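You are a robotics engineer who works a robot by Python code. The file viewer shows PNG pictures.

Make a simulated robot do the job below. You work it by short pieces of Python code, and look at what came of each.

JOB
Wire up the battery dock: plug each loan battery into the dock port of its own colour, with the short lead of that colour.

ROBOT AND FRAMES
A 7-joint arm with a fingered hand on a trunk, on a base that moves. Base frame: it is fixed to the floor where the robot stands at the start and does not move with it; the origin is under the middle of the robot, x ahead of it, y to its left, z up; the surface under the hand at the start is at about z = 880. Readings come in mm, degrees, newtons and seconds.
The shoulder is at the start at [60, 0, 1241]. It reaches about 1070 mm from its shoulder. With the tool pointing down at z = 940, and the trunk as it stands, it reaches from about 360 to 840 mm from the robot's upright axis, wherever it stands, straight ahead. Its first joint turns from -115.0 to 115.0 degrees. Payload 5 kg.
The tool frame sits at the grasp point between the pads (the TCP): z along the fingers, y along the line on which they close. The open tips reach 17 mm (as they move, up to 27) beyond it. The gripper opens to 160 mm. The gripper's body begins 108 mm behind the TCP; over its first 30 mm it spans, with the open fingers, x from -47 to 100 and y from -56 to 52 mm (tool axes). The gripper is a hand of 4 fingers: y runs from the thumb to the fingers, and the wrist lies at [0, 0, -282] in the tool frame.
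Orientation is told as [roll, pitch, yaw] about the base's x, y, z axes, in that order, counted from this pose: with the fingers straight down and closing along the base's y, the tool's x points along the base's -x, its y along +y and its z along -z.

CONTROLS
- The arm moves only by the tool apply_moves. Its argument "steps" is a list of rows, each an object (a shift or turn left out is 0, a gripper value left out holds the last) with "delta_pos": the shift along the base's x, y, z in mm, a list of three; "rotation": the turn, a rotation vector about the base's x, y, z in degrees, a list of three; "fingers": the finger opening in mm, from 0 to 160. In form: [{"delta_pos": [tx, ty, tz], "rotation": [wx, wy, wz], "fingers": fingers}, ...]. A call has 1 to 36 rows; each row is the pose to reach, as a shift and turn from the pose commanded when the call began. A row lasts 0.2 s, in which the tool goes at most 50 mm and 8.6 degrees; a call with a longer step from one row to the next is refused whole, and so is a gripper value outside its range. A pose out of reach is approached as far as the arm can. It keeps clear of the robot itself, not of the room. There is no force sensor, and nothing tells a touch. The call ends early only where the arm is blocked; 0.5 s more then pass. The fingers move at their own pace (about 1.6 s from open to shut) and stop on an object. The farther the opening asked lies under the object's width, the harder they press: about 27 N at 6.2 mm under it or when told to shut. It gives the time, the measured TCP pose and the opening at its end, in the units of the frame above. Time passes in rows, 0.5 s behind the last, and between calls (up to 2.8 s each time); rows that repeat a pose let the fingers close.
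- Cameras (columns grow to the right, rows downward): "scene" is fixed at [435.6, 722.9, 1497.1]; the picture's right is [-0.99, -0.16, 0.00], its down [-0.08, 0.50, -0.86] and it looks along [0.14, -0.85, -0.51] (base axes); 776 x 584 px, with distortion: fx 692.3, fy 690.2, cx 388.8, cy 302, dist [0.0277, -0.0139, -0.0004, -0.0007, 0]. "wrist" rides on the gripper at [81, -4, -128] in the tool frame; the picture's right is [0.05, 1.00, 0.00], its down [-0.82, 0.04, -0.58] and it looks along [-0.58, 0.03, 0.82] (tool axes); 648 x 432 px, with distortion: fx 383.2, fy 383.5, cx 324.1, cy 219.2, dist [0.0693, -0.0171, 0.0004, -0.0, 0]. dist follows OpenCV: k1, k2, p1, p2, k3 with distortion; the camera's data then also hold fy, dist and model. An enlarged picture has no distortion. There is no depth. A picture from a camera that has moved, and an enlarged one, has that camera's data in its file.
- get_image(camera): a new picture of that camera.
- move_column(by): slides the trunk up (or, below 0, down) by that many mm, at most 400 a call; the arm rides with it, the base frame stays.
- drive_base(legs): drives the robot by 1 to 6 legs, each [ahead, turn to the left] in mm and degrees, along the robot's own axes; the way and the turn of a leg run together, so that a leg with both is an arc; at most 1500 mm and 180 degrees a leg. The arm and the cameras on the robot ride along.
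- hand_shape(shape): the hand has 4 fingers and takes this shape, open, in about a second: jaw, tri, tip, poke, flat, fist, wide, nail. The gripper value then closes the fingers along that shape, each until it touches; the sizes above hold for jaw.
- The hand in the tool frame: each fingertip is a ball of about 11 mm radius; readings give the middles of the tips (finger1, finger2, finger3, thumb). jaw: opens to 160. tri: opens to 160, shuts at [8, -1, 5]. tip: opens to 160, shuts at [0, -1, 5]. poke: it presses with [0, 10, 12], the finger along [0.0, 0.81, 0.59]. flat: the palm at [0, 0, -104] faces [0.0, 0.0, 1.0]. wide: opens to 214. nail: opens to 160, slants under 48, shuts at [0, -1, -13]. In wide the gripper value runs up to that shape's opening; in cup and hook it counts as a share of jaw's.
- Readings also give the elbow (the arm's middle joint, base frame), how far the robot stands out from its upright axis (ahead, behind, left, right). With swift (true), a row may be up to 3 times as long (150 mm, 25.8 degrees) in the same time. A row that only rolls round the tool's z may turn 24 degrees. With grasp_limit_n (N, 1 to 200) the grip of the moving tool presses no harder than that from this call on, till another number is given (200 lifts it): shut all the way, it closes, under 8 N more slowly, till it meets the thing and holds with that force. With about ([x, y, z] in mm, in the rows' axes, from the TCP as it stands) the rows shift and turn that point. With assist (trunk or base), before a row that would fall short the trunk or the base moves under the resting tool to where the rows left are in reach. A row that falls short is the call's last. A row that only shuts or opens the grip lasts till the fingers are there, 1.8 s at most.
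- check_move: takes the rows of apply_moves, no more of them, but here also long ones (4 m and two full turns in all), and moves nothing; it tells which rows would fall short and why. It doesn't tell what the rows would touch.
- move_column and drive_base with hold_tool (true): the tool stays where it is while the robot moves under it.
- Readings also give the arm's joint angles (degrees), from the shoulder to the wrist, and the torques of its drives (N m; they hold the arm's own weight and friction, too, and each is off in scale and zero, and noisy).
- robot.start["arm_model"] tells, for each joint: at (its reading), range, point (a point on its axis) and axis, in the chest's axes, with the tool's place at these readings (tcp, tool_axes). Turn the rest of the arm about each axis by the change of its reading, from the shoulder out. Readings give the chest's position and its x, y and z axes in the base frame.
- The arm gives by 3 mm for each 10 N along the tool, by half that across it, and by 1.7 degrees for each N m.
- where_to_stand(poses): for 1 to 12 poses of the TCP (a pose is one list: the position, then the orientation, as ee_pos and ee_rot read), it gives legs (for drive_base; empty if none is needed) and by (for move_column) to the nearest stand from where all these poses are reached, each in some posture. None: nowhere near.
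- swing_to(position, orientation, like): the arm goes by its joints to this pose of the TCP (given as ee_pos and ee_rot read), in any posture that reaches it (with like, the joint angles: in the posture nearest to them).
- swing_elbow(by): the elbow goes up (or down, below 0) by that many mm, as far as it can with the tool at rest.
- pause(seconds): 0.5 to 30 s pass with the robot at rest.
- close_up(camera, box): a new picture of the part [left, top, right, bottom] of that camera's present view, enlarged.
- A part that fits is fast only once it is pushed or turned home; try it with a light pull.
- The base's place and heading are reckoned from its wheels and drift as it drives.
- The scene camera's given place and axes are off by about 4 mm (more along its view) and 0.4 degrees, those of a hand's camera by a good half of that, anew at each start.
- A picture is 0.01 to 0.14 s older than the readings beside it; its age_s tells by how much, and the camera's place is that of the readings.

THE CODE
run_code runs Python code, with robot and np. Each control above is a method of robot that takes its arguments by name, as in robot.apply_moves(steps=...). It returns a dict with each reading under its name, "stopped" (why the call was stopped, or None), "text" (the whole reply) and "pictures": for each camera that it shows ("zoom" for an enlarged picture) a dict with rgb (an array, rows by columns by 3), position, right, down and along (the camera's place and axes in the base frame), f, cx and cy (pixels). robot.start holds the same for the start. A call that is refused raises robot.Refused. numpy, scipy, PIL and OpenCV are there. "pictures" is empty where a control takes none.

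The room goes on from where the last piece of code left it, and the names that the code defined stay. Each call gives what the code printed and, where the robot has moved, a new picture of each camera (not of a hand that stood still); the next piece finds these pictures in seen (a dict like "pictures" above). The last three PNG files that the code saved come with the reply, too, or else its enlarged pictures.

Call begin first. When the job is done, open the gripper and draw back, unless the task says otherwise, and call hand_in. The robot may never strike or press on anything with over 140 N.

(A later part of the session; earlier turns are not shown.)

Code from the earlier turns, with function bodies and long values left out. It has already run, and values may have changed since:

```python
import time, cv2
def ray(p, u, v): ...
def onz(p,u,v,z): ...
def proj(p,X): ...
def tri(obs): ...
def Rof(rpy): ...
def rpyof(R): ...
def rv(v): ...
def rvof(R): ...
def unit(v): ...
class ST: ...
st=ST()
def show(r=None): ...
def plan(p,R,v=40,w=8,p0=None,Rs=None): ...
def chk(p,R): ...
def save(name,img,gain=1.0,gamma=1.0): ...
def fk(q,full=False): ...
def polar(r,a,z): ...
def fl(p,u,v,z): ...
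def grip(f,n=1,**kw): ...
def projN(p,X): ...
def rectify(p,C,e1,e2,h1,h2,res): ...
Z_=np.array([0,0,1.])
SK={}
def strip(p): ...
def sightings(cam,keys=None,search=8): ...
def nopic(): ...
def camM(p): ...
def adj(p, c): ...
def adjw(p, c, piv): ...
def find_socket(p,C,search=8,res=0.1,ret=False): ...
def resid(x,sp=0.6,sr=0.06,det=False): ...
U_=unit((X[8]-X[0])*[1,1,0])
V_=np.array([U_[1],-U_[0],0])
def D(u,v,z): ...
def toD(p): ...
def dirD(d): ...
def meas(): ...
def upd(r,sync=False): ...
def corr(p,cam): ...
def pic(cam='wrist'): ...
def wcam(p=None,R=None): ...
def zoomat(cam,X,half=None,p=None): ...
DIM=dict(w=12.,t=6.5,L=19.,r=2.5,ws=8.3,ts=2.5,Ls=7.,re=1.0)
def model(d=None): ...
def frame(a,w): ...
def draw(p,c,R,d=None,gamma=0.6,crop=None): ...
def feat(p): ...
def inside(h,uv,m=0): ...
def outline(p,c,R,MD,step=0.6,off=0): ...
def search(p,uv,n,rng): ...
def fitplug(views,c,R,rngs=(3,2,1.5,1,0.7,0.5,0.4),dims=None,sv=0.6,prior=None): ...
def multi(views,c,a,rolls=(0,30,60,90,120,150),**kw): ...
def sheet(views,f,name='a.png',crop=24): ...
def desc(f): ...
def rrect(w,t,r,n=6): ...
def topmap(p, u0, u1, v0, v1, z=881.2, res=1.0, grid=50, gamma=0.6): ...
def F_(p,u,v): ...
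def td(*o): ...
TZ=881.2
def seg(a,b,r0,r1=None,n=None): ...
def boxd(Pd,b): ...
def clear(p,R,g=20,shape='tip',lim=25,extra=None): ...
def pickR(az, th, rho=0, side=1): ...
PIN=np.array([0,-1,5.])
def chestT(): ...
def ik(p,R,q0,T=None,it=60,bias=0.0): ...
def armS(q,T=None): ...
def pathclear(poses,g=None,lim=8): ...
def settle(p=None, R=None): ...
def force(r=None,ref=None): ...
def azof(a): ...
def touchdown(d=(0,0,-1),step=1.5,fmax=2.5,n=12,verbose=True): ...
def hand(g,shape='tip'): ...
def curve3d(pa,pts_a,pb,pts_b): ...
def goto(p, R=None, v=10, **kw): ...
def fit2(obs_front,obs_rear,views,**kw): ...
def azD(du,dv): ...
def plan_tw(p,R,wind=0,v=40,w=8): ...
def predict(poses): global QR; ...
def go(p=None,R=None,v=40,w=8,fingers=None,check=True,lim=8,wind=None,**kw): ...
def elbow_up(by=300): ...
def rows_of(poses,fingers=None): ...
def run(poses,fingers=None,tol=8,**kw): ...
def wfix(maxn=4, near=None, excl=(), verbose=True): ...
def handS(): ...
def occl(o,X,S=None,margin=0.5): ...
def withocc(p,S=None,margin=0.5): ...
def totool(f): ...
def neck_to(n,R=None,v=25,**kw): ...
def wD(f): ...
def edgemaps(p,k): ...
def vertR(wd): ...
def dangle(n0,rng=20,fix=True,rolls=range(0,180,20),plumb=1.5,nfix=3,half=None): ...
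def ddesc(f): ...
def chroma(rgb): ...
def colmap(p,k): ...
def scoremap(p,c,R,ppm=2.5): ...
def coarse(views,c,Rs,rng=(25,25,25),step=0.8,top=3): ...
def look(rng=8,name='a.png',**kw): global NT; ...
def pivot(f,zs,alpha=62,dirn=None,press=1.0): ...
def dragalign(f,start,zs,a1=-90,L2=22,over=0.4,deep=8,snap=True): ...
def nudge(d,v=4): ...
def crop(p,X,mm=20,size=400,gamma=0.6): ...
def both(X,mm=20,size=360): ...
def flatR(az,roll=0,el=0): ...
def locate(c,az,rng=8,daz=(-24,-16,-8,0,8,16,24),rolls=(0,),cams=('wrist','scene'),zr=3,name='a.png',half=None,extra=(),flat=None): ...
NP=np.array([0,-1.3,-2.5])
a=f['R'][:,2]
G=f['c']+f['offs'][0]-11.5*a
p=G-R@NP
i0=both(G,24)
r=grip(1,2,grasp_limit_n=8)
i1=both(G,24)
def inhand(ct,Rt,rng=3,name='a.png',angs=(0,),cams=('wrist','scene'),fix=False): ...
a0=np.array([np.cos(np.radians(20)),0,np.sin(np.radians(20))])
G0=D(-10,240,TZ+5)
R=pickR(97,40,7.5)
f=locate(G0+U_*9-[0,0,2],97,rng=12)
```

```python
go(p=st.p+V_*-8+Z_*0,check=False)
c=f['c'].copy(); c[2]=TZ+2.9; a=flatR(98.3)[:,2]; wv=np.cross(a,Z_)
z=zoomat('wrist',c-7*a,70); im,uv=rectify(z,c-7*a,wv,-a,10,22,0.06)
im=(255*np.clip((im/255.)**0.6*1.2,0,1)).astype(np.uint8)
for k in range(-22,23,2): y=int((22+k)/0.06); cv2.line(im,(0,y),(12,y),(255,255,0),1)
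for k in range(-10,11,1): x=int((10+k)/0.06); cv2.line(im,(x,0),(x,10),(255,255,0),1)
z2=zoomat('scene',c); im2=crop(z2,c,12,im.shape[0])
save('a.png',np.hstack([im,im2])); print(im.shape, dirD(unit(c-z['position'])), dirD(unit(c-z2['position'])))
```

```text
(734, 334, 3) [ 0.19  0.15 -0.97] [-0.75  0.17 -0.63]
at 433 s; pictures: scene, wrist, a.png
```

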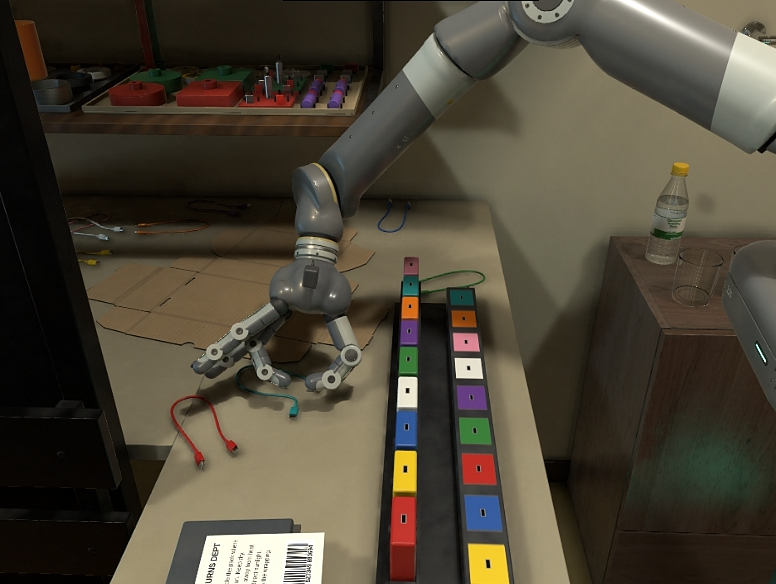

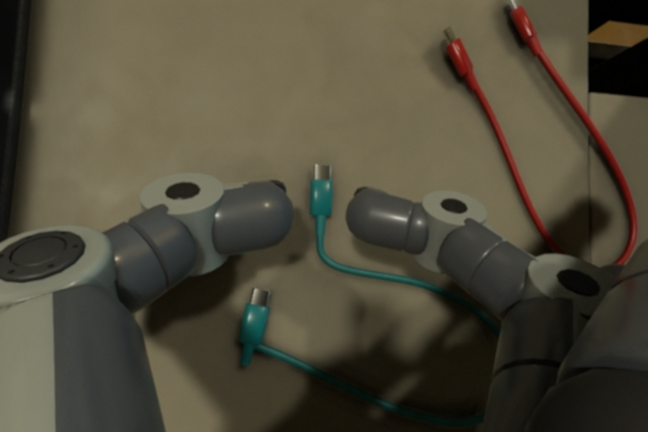

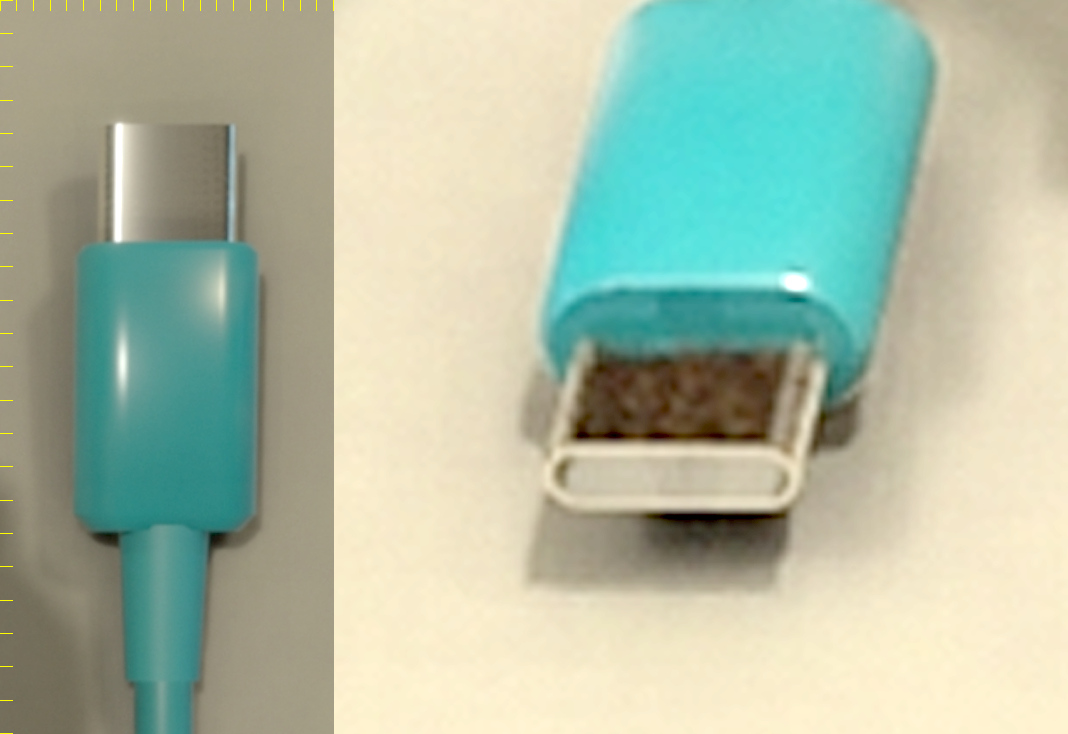

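```python
DIM.update(w=10.9,t=6.0,L=16.5,r=2.8,ws=8.1,ts=2.6,Ls=7.2,re=0.8)
def model(d=None):
    d=d or DIM; B=[]
    for a in (0,45,90):
        ins=d['re']*(1-np.sin(np.radians(a))); dz=d['re']*(1-np.cos(np.radians(a)))
        c=rrect(d['w']-2*ins,d['t']-2*ins,max(d['r']-ins,.1))
        for z in (-dz,-d['L']+dz): B.append(np.c_[c,np.full(len(c),z)])
    c=rrect(d['ws'],d['ts'],d['ts']/2*.999); S=[np.c_[c,np.full(len(c),z)] for z in (0,d['Ls'])]
    a=np.linspace(0,2*np.pi,16,endpoint=False); Rl=[np.c_[r*np.cos(a),r*np.sin(a),np.full(16,z)] for r,z in ((2.65,-d['L']),(2.15,-d['L']-9.2))]
    return [np.vstack(B),np.vstack(S),np.vstack(Rl)]
f=locate(c,98,rng=4,daz=(-8,0,8),half=70)
a=f['R'][:,2]; G=f['c']+f['offs'][0]-14.0*a; R=pickR(azof(a),40,7.5)
G[2]=TZ+3.5; p=G-R@NP; print(clear(p,R,18,'nail'))
goto(p+[0,0,12],R,check=False); goto(p+[0,0,3],R,v=5,check=False); print(meas()[0]-p)
touchdown(step=1.2,fmax=1.5,n=6); print(meas()[0]-p)
def both(X,mm=20,size=360): return np.hstack([crop(zoomat('wrist',X,75),X,mm,size),crop(zoomat('scene',X),X,mm,size)])
save('b.png',both(G+4*a,20))
```

```text
c [689.51  16.99 884.2 ] D [  1.56 239.75 884.2 ] az 98.4 el 4.2 roll 14.4 score 0.66 offs [-0.01  0.35 -0.34]
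[(-2.4, 'thumb', 'table'), (-1.6, 'outer', 'table'), (3.4, 'finger', 'table'), (12.2, 'outer', 'table2')]
[-1.23 -1.94  3.03]
  td 1.2 moved -0.4 F [-1.57  0.49  3.67]
[-1.13 -1.04  3.43]
at 436 s; pictures: scene, wrist, a.png, b.png
```

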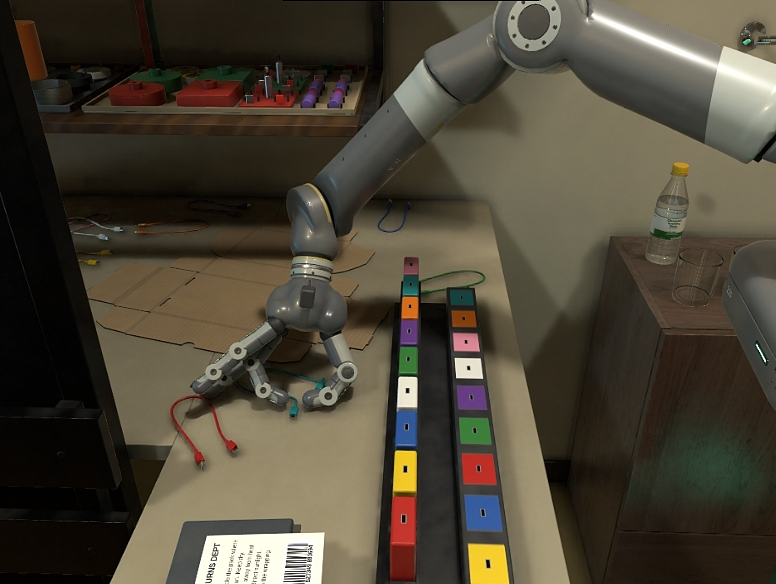

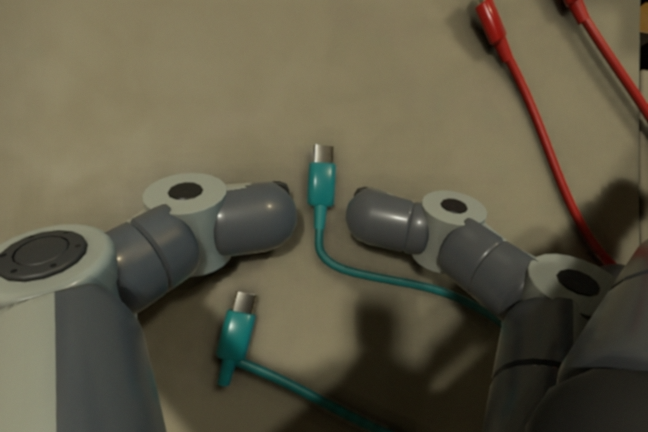

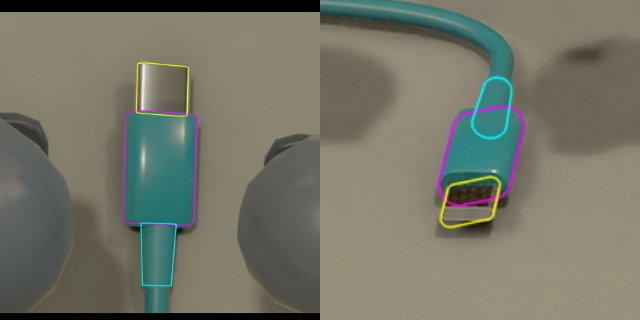

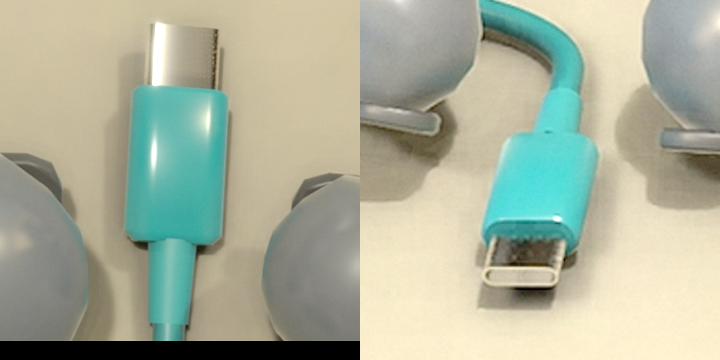

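```python
nudge(Z_*5); R=pickR(azof(a),32,6); p=G-R@NP
goto(p+[0,0,8],R,check=False); goto(p+[0,0,3],R,v=5,check=False); print(meas()[0]-p)
touchdown(step=1.2,fmax=2.5,n=6); print(meas()[0]-p, st.last['fingertips'])
i0=both(G+4*a,20)
r=grip(2,2,grasp_limit_n=8); print(r['finger_gap'],r['fingertips']); i1=both(G+4*a,20)
save('b.png',np.vstack([i0,i1]))
```

```text
[0.45 0.84 2.67]
  td 1.2 moved -0.1 F [0.99 0.37 0.31]
  td 2.4 moved 2.0 F [-1.89  0.36  3.66]
[ 0.75 -0.06  0.67] [[29.9, 125.6, -15.5], [0.2, 19.2, -10.9], [-29.7, 123.0, -12.4], [0.0, -20.7, -15.2]]
2.3 [[29.9, 107.8, -1.6], [-1.1, 9.3, -10.7], [-29.7, 114.3, -5.1], [-0.9, -15.9, -14.7]]
at 442 s; pictures: scene, wrist, b.png
```

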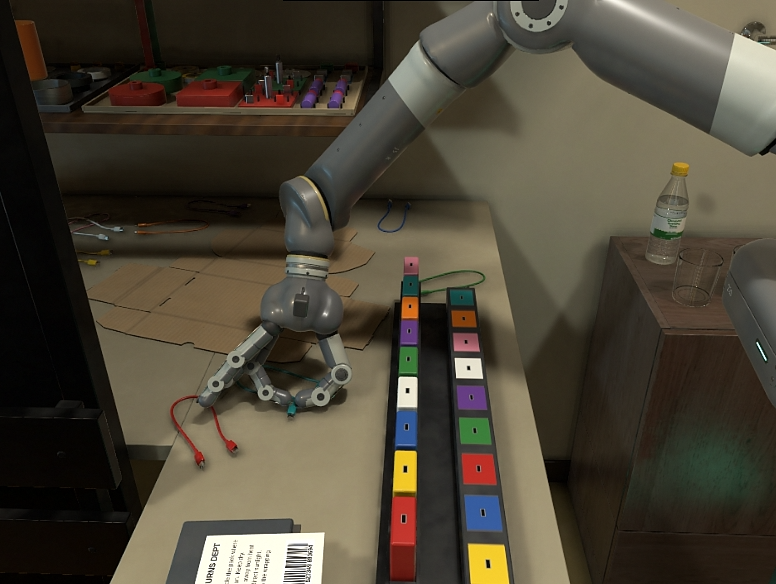

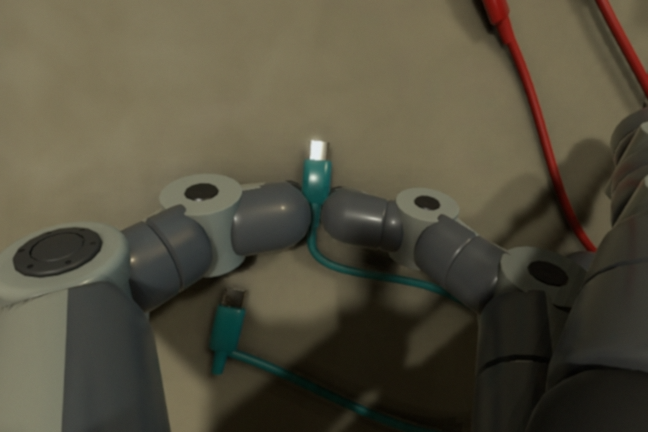

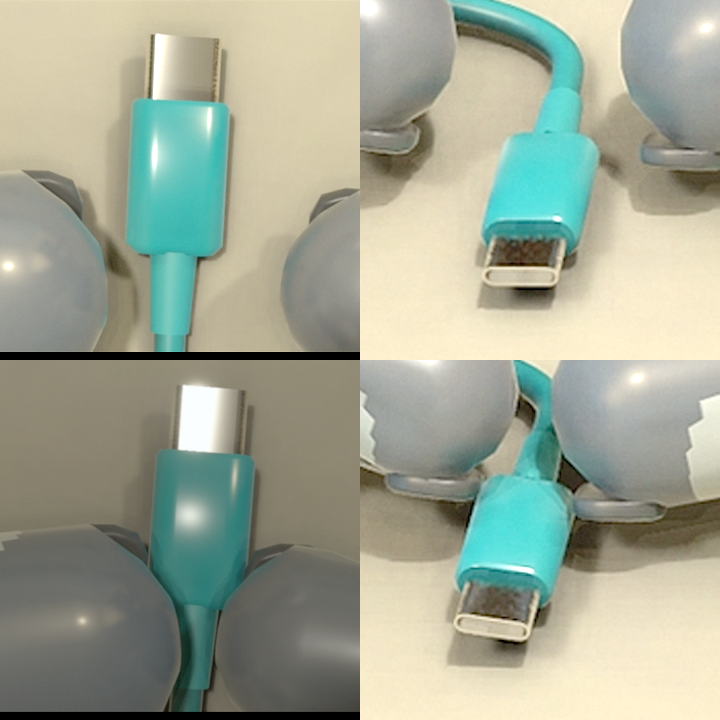

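```python
go(p=st.p+[0,0,24],v=8,check=False); go(p=st.p+[0,0,60],v=15,check=False); print(st.last['finger_gap'],st.last['fingertips'])
a0=np.array([np.sin(np.radians(58)),0,np.cos(np.radians(58))])
CT,RT=inhand(NP+13*a0,frame(a0,np.array([0,1.,0.1])),angs=(-10,-5,0,5,10),rng=3)
def insR(RT):
    Rt=RT*np.sign(RT[1,0])*np.array([1,1,0])+RT*np.array([0,0,1.]); return frame([0,0,-1.],U_)@Rt.T
def insP(tip,CT,RT): 
    R=insR(RT); return tip-R@(CT+7.2*RT[:,2]),R
for k in ('Bteal','Pteal','Ppurple'):
    p,R=insP(SK[k]-[0,0,5],CT,RT); print(k,rpyof(R),toD(p+R@[0,0,-282]),clear(p,R,3,'nail',15))
    print(robot.where_to_stand(poses=[list(p)+list(rpyof(R))])['text'])
```

```text
2.6 [[30.0, 106.0, -1.4], [-1.1, 9.3, -10.7], [-29.6, 112.2, -5.9], [-0.9, -15.9, -14.7]]
in hand c [11.1  -2.48  9.5 ] a [ 0.87 -0.01  0.49] from z 60.9 skew -0.6 w [-0.01  1.    0.03] score 0.70 offs [-0.31  1.98 -1.86]
Bteal [  1.27 -60.9    7.86] [-205.43 -165.22 1134.84] [(-0.1, 'outer', 'bats'), (11.2, 'thumb', 'bats'), (12.5, 'finger', 'bats')]
legs: []
by: 0.0
Pteal [  1.27 -60.9    7.86] [-271.43 -249.22 1074.84] [(-16.6, 'outer', 'dock'), (11.2, 'thumb', 'dock'), (12.5, 'finger', 'dock')]
legs: []
by: 0.0
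Ppurple [  1.27 -60.9    7.86] [  -7.43 -249.22 1074.84] [(-16.6, 'outer', 'dock'), (11.2, 'thumb', 'dock'), (12.5, 'finger', 'dock')]
legs: []
by: 100.0
at 444 s; pictures: scene, wrist, a.png
```

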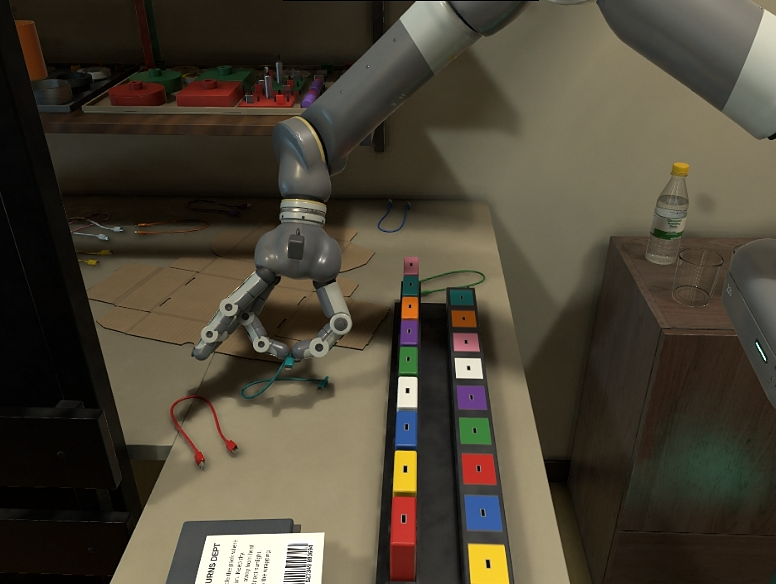

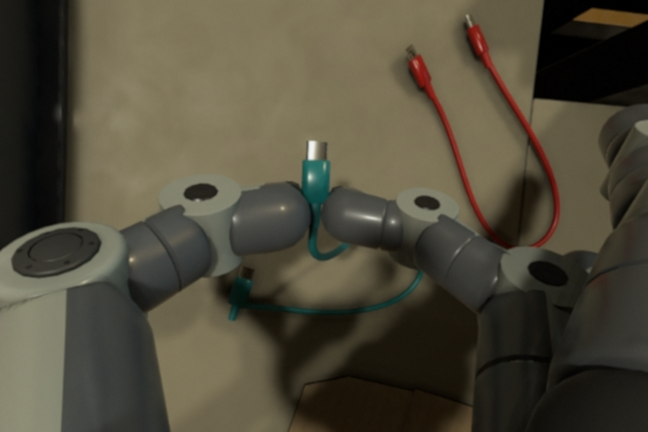

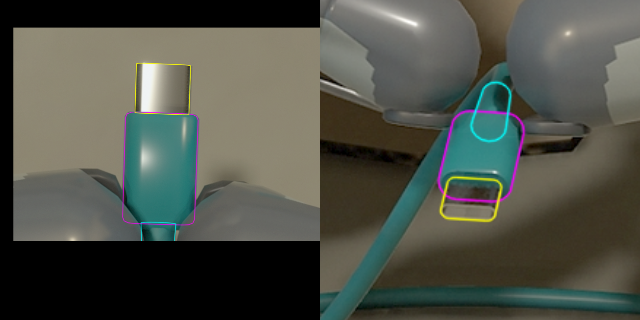

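```python
def column(by,hold=True):
    r=upd(robot.move_column(by=by,hold_tool=hold))
    if not hold: st.p=st.p+Z_*by
    print('column',r['chest position'],r['stopped'],meas()[0]-st.p); return r
CT=NP+13.5*RT[:,2]+[0,-1,1.5]
go(p=D(-40,220,1090),v=25); column(120)
go(p=D(-100,190,1080),R=pickR(187,0,0),v=25)
p,R=insP(SK['Bteal']+[0,0,60],CT,RT); go(p=p+V_*50,R=R,v=25); show()
p,R=insP(SK['Bteal']+[0,0,22],CT,RT); go(p=p+[0,0,20],v=15); goto(p,v=10); show(); print(st.last['finger_gap'],st.last['fingertips'])
CT,RT=inhand(CT,RT,angs=(-20,-10,0,10,20),rng=5,fix=True); print(st.fix)
```

```text
column [-0.2, -0.1, 1361.0] None [ 1.97 -0.92  0.8 ]
t 453.5 pos [611.2, -192.0, 1063.3] rot [0.7, -60.4, 8.2] gap 1.1 stop None
  q [77.9, 61.9, 42.6, 127.1, -29.8, -36.6, -113.1] elbow [158.0, -342.0, 1517.2] base [-0.5, -2.2, 0.0] chest [-0.3, -0.0, 1361.1] out [632.0, 302.0, 345.0, 426.0]
Traceback (most recent call last):
  File "code79", line 10, in <module>
    p,R=insP(SK['Bteal']+[0,0,22],CT,RT); go(p=p+[0,0,20],v=15); goto(p,v=10); show(); print(st.last['finger_gap'],st.last['fingertips'])
                                                                 ~~~~^^^^^^^^
  File "code40", line 4, in goto
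    return go(p=np.array(p)+(st.p-meas()[0]),R=R,v=v,**kw)
  File "code47", line 25, in go
    if wc: raise RuntimeError(f'path not clear: {wc}')
           ^^^^^^^^^^^^^^^^^^^^^^^^^^^^^^^^^^^^^^^^^^^
RuntimeError: path not clear: {('outer', 'bats'): 3.8}
at 455 s; pictures: scene, wrist
```

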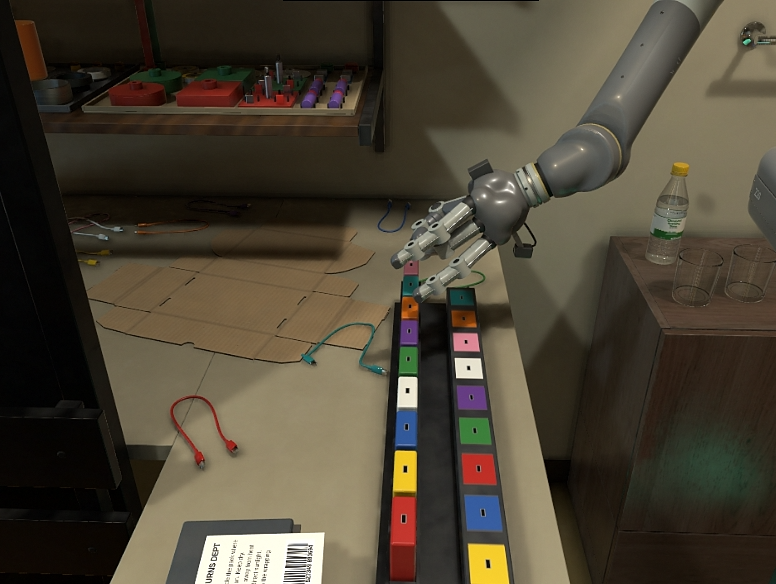

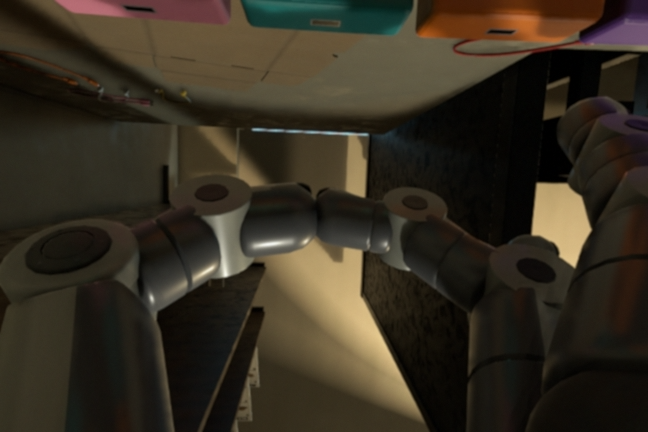

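```python
grip(14,1,grasp_limit_n=20)
go(p=D(-150,150,1120),v=30); go(p=D(-100,170,1100),R=pickR(187,0,0)); elbow_up(); column(-120); st.p=meas()[0]
go(p=D(-100,170,1040),fingers=100); W=pic(); save('a.png',topmap(W,-260,40,90,330,z=885,res=0.45,grid=25)); show()
```

```text
elbow [329.7, -76.0, 1633.4] [17.2, 40.1, 10.9, 95.4, -24.2, 52.9, -112.9] [ 3.51 -0.93  2.  ]
column [0.6, -0.4, 1241.3] None [ 2.51 -0.73  2.6 ]
t 463.9 pos [634.1, -90.9, 1037.8] rot [-0.1, 0.1, 7.4] gap 111.8 stop None
  q [17.1, 35.0, 11.1, 94.8, -24.5, 59.7, -115.9] elbow [305.7, -68.7, 1533.9] base [-0.5, -2.2, 0.0] chest [0.4, -0.3, 1241.4] out [692.0, 302.0, 345.0, 345.0]
at 464 s; pictures: scene, wrist, a.png
```

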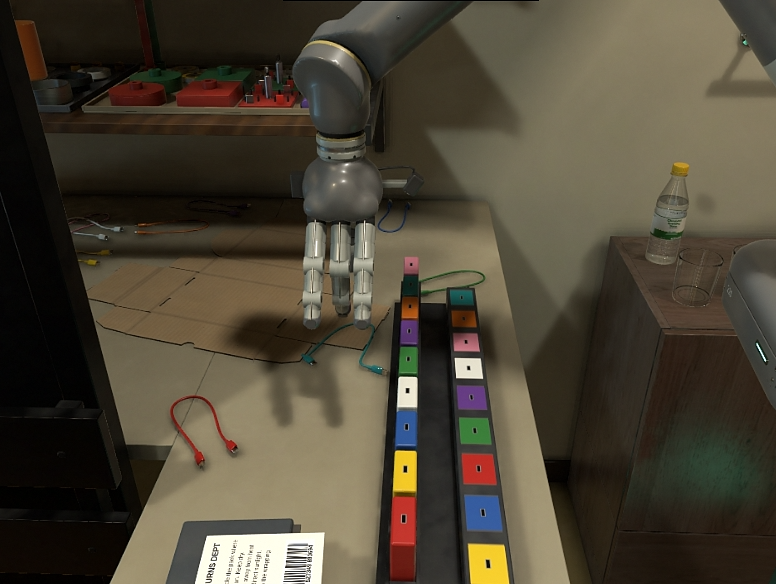

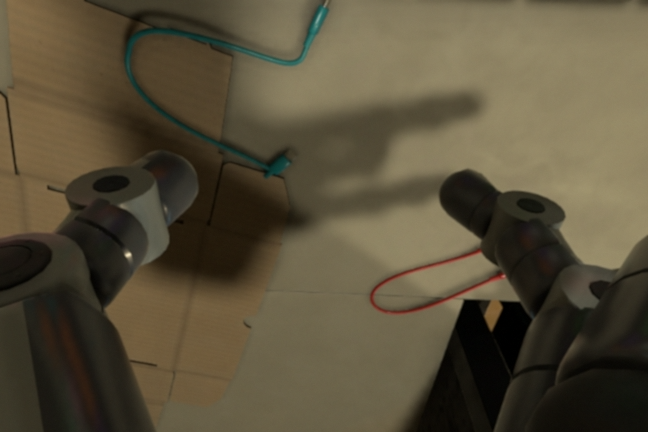

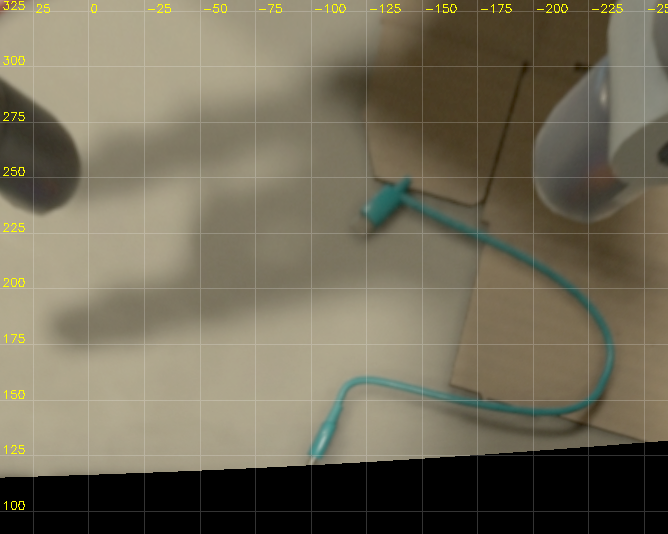

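```python
upd(robot.hand_shape(shape='tip')); grip(22,1)
c=D(-102,128,886.5); az=azD(0.36,-0.93); print(az)
R=pickR(az,45,4); go(p=c+[25,-5,110],R=R); go(p=c+[15,-4,45],v=20); show()
f=locate(c,az,rng=6,rolls=(60,90,120),daz=(-10,0,10),zr=6,half=70)
```

```text
165.90728043640755
t 471.2 pos [607.5, -101.8, 930.5] rot [5.9, 45.2, -9.7] gap 21.9 stop None
  q [13.1, 80.0, 1.9, 36.7, -51.0, 139.3, -143.5] elbow [439.9, -85.3, 1270.3] base [-0.5, -2.2, 0.0] chest [0.9, -0.5, 1241.4] out [859.0, 302.0, 345.0, 345.0]
c [586.75 -98.51 886.59] D [-100.43  123.55  886.59] az 161.1 el -0.0 roll 74.0 score 0.65 offs [-0.01 -0.02  0.25]
at 471 s; pictures: scene, wrist, a.png
```

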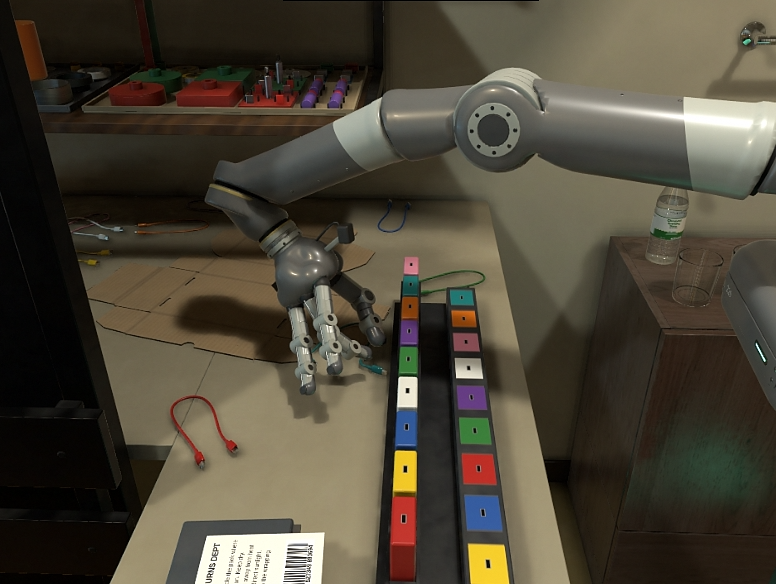

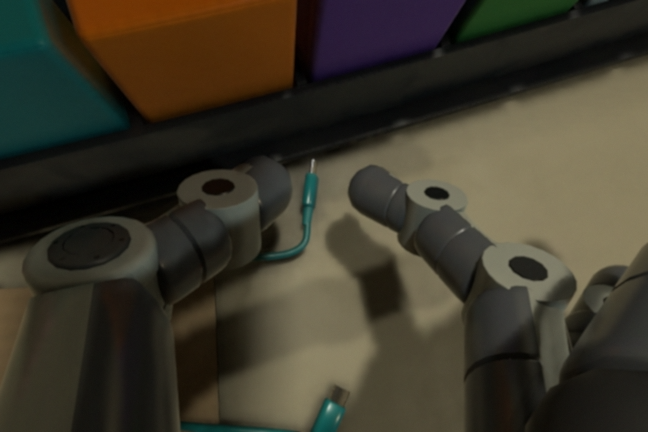

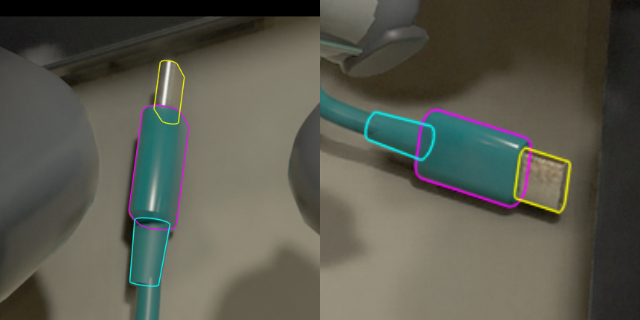

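```python
a=f['R'][:,2]; G=f['c']+f['offs'][0]-11.5*a; R=pickR(azof(a),43,2); G[2]=TZ+12.5; p=G-R@PIN
grip(15,1); print(clear(p,R,15))
goto(p+[0,0,15],R,check=False); goto(p+[0,0,4],R,v=5,check=False); print(meas()[0]-p)
touchdown(step=1.2,fmax=3.5,n=7); print(meas()[0]-p, st.last['fingertips'])
G[2]=887; i0=both(G,22)
r=grip(1,2,grasp_limit_n=6); print(r['finger_gap'],r['fingertips']); i1=both(G,22)
save('b.png',np.vstack([i0,i1]))
```

```text
[(-2.4, 'outer', 'table'), (0.6, 'thumb', 'table'), (2.2, 'finger', 'table'), (3.5, 'thumb', 'tray'), (12.4, 'thumb', 'rack'), (16.9, 'thumb', 'bats'), (19.7, 'finger', 'tray')]
[ 1.77 -0.86  4.81]
  td 1.2 moved 1.5 F [-0.59  1.1  -0.52]
  td 2.4 moved 1.6 F [-0.87  0.54  3.17]
  td 3.6 moved 2.3 F [0.93 0.2  4.04]
[ 0.67 -1.86  2.51] [[29.7, 125.3, -15.5], [0.6, 18.0, 5.9], [-30.1, 123.3, -15.7], [0.1, -19.9, 4.6]]
0.7 [[30.4, 118.5, -8.8], [-0.1, 8.9, 4.7], [-29.6, 117.3, -8.8], [0.4, -11.2, 3.2]]
at 477 s; pictures: scene, wrist, b.png
```

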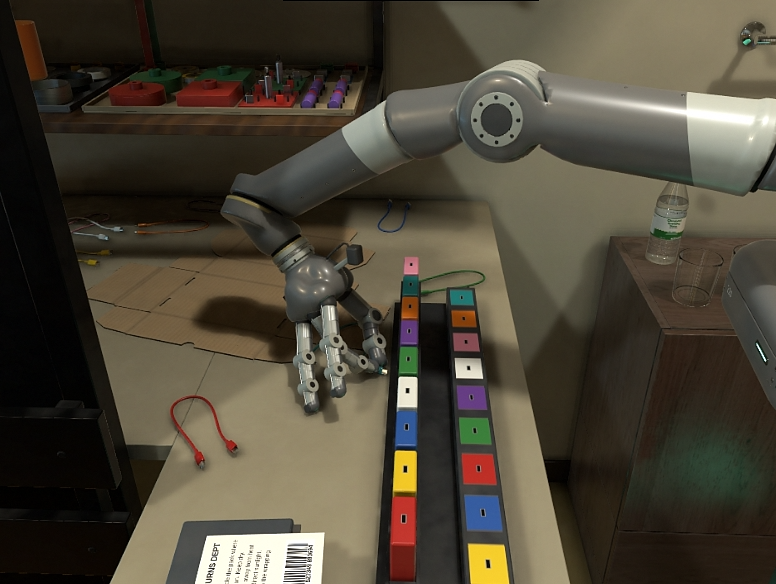

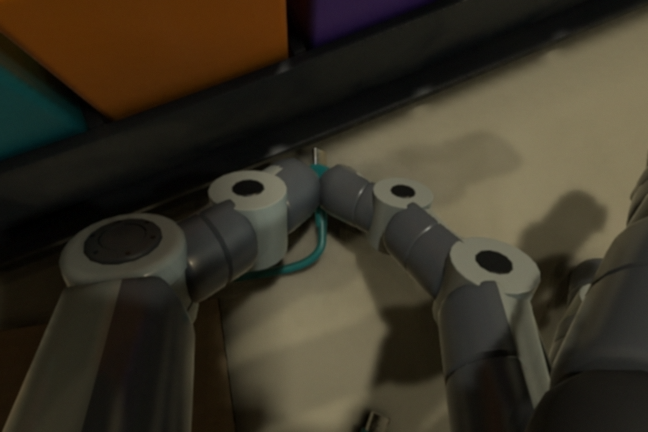

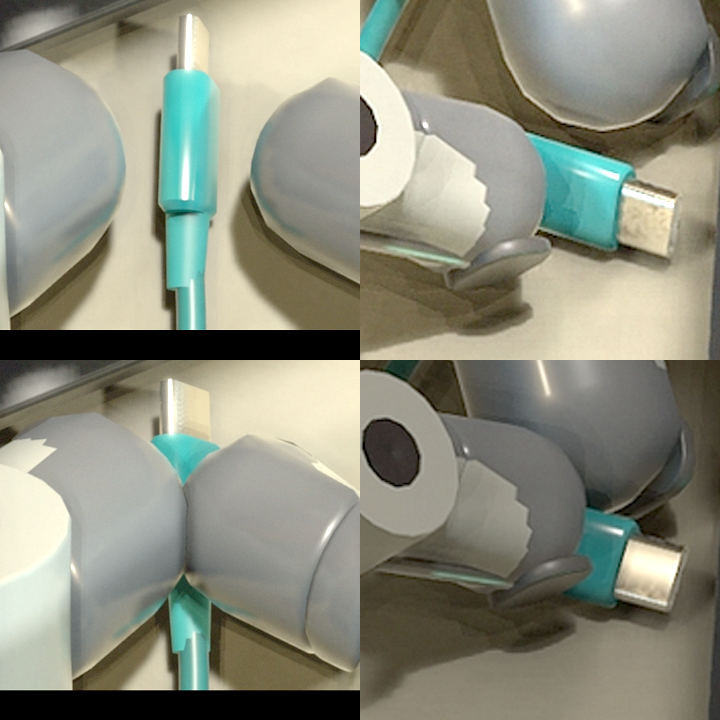

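```python
grip(18,1,grasp_limit_n=20); go(p=st.p+[0,0,50],v=15,check=False)
go(p=D(-180,190,1020),R=pickR(187,0,0)); upd(robot.hand_shape(shape='nail')); grip(16,2)
C=D(-235,175,885); go(p=C+[0,0,40]); W=pic(); save('a.png',topmap(W,-290,-130,110,260,z=886,res=0.3,grid=20)); show()
H4=zoomat('scene',C); save('b.png',H4['rgb'],gamma=.6)
```

```text
t 487.2 pos [655.4, -225.0, 921.4] rot [0.0, 0.1, 7.3] gap 15.5 stop None
  q [28.1, 52.5, 11.1, 82.4, -26.6, 54.2, -124.3] elbow [355.3, -151.0, 1445.3] base [-0.5, -2.2, 0.0] chest [0.4, -0.1, 1241.4] out [719.0, 302.0, 345.0, 345.0]
at 487 s; pictures: scene, wrist, a.png, b.png
```

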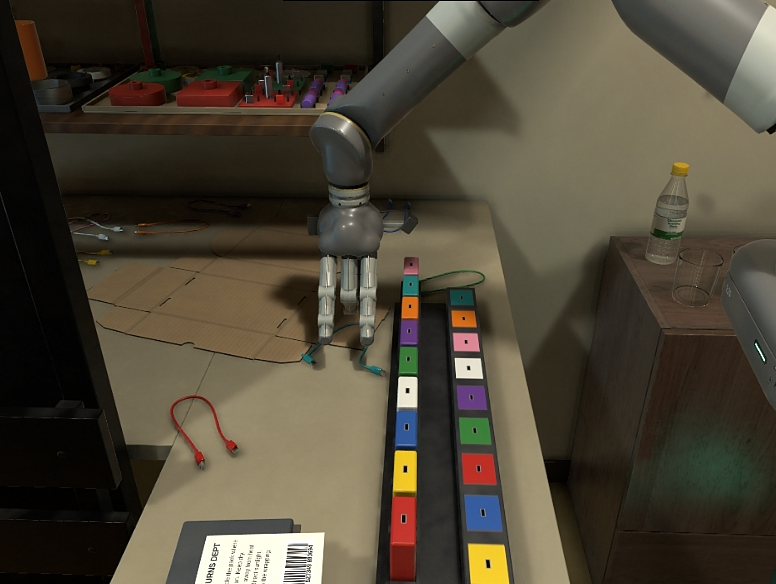

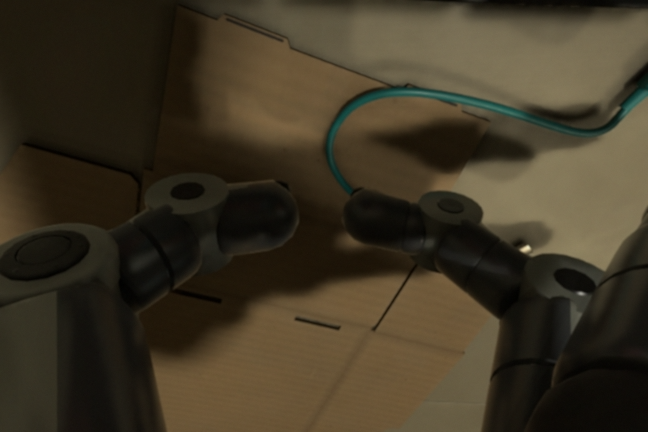

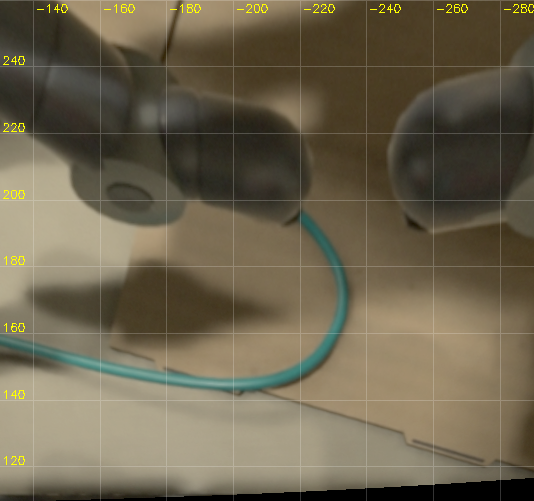

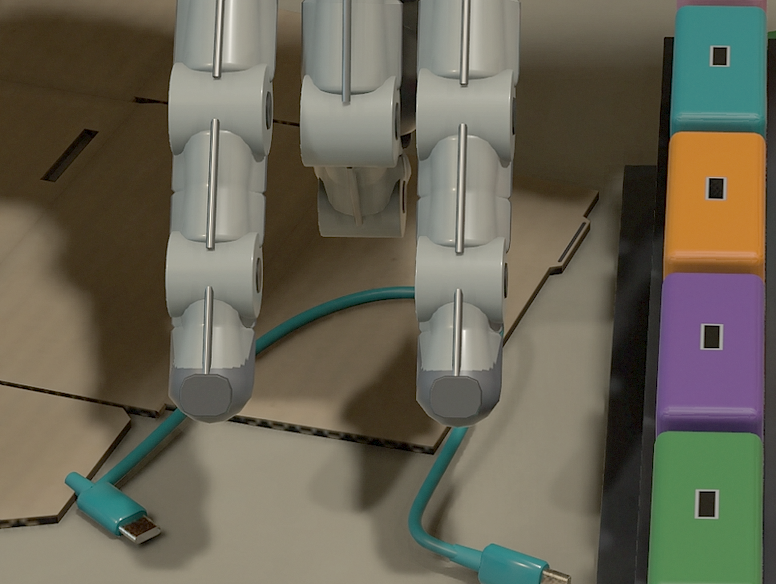

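```python
def cordpick(C,R,zs,lift=40):
    C=np.array(C,float); C[2]=zs; p=C-R@[0,-1.3,-1.5]
    goto(p+[0,0,12],R,v=15,check=False); goto(p+[0,0,2],R,v=5,check=False); ok=touchdown(step=1.3,fmax=1.8,n=7,verbose=False); print('touch',ok,meas()[0]-p)
    r=grip(0,2,grasp_limit_n=10); print(r['finger_gap'],r['fingertips'])
    run(plan(st.p+[0,0,lift],st.R,v=8))
cordpick(D(-233,172,0),pickR(187,0,1),884)
go(p=D(-150,200,1080),v=20); go(p=D(200,243,1100),v=30)
H4=zoomat('scene',st.p+[0,0,-80],110); save('a.png',H4['rgb'],gamma=.6)
R=pickR(187,0,8)
go(p=D(235,243,1085),R=R,v=20); go(p=D(285,243,1040),v=12); go(p=D(325,243,995),v=12); go(p=D(350,243,965),v=8,lim=1); show()
```

```text
touch True [-1.18 -0.5   1.98]
0.0 [[30.5, 119.0, -10.2], [-0.2, 6.6, -12.6], [-29.7, 117.1, -7.5], [-0.2, -11.0, -13.9]]
t 503.3 pos [650.6, 363.0, 964.3] rot [7.9, 0.2, 7.1] gap 0.0 stop None
  q [-17.8, 54.9, 18.4, 71.9, -26.0, 61.0, -79.6] elbow [379.9, 115.4, 1431.9] base [-0.5, -2.2, 0.0] chest [-0.4, 0.1, 1241.5] out [715.0, 302.0, 474.0, 345.0]
at 503 s; pictures: scene, wrist, a.png
```

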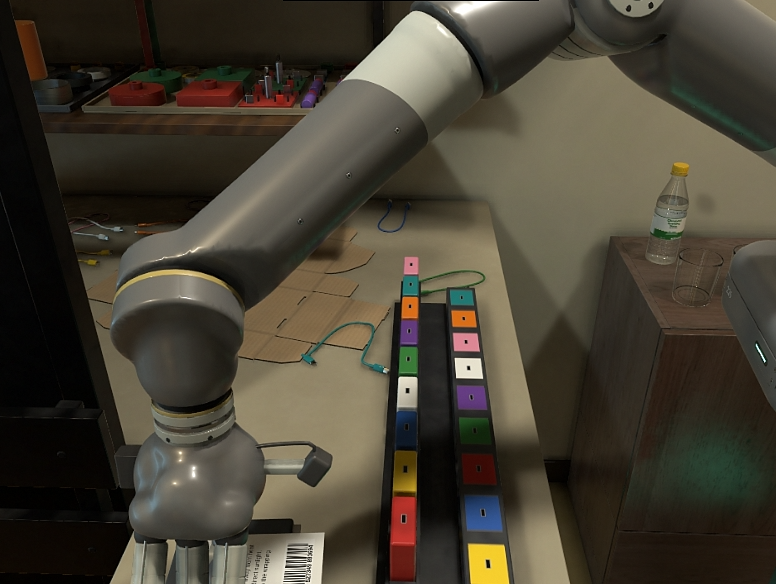

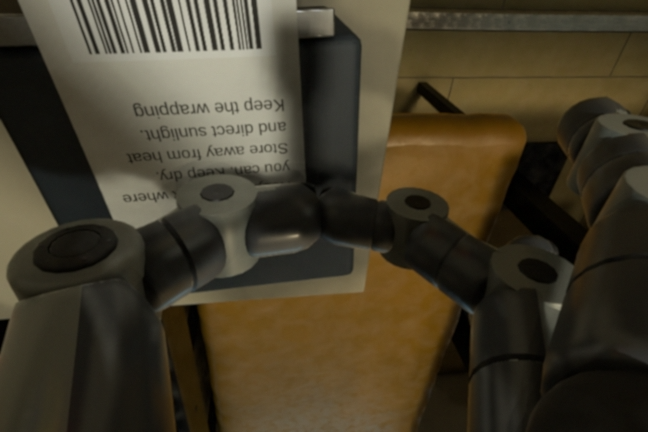

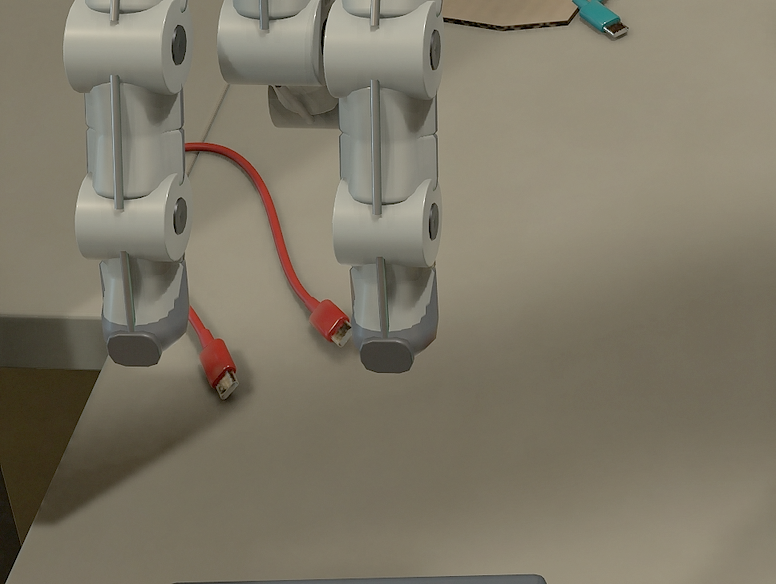

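```python
def holding(name='h.png'):
    z=corr(robot.close_up(camera='wrist',box=[240,130,400,290])['pictures']['zoom'],'wrist')
    if name: save(name,cv2.resize(z['rgb'],(300,300)),gamma=.5)
    C=colmap(z,0.5); H,W=C.shape; s=float((C[:int(H*.35),int(W*.3):int(W*.7)]>0.6).sum(1).clip(0,6).mean()/6); print('cord above tips',round(s,2)); return s
def cordpick(C,R,zs,lift=40,fmax=3.5):
    C=np.array(C,float); C[2]=zs; p=C-R@[0,-1.3,-1.5]
    goto(p+[0,0,12],R,v=15,check=False); goto(p+[0,0,2],R,v=5,check=False); ok=touchdown(step=1.3,fmax=fmax,n=8,verbose=False); print('touch',ok,meas()[0]-p)
    r=grip(0,2,grasp_limit_n=10); print(r['finger_gap'],r['fingertips'])
    run(plan(st.p+[0,0,lift],st.R,v=8)); return holding()
go(p=D(300,243,1040),v=20,check=False,fingers=16,grasp_limit_n=20); go(p=D(-233,180,1020),R=pickR(187,0,0)); C=D(-233,175,885); go(p=C+[0,0,40])
W=pic(); save('a.png',topmap(W,-290,-130,110,260,z=886,res=0.4,grid=20))
```

```text
at 509 s; pictures: scene, wrist, a.png
```

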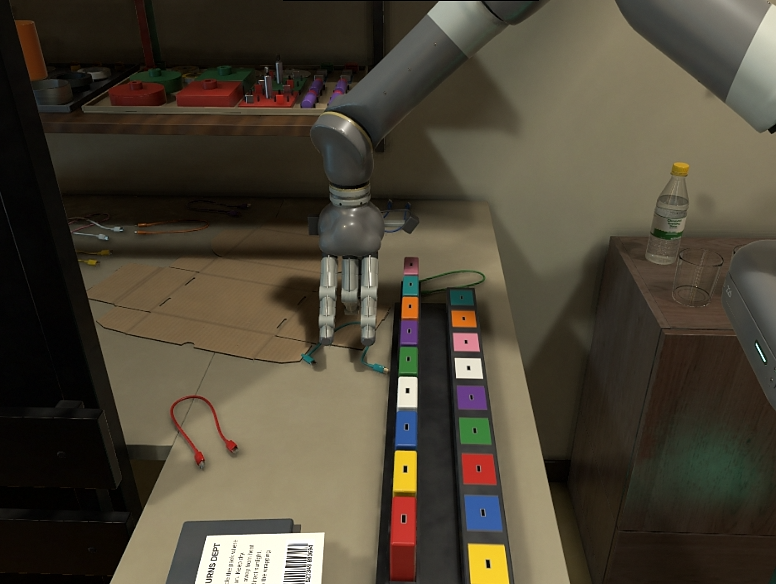

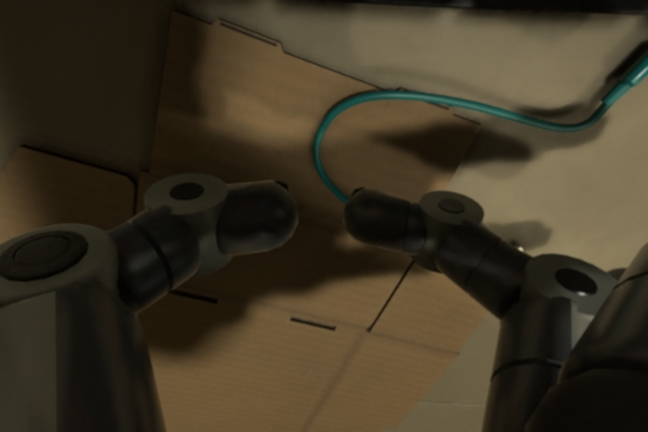

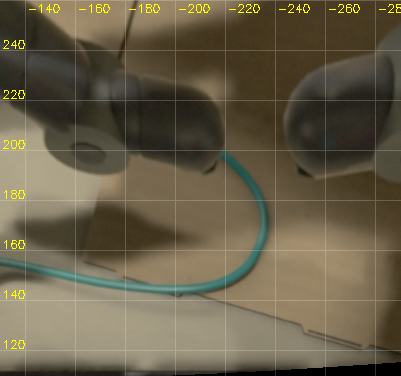

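```python
s=cordpick(D(-235.5,173,0),pickR(187,0,1),884,fmax=4)
```

```text
touch True [-1.58 -2.64 -0.42]
0.0 [[29.8, 125.4, -14.9], [0.1, 6.6, -10.4], [-29.8, 124.8, -15.0], [-0.4, -12.2, -13.4]]
cord above tips 0.92
at 517 s; pictures: scene, wrist, h.png
```

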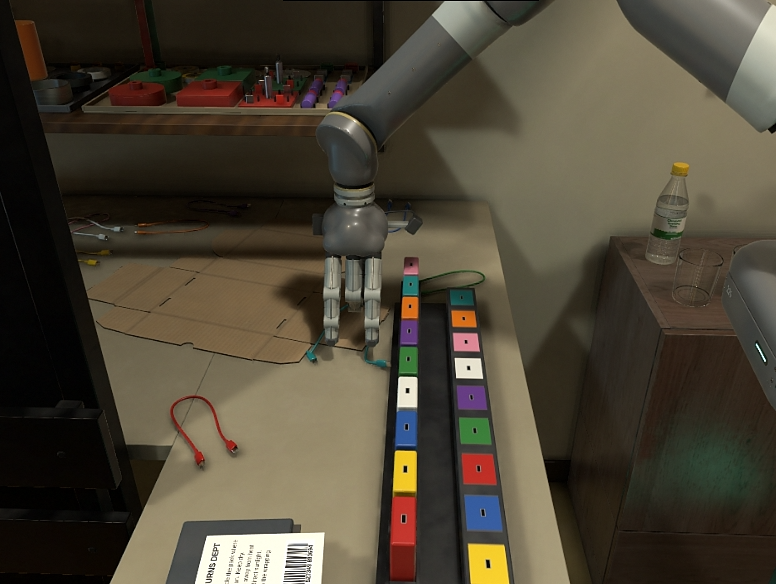

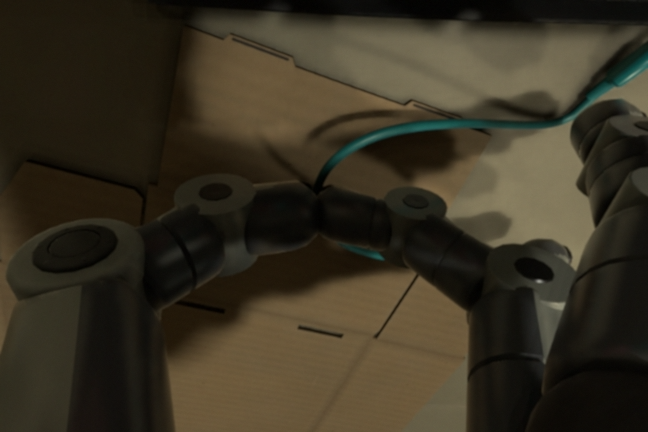

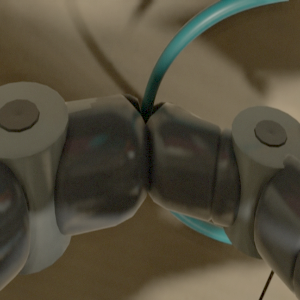

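```python
go(p=D(-190,190,1080),v=20); go(p=D(200,243,1100),v=30)
H4=zoomat('scene',st.p+[0,0,-80],110); save('a.png',H4['rgb'],gamma=.6)
R=pickR(187,0,8)
go(p=D(235,243,1085),R=R,v=20); go(p=D(285,243,1040),v=12); go(p=D(325,243,995),v=12); go(p=D(350,243,965),v=8,lim=1); show()
```

```text
t 532.5 pos [651.4, 363.9, 962.4] rot [7.9, 0.1, 6.9] gap 0.0 stop None
  q [-17.0, 55.5, 20.0, 71.8, -27.8, 61.0, -78.3] elbow [382.6, 112.6, 1428.4] base [-0.5, -2.2, 0.0] chest [-0.1, 0.3, 1241.5] out [715.0, 302.0, 475.0, 345.0]
at 533 s; pictures: scene, wrist, a.png
```

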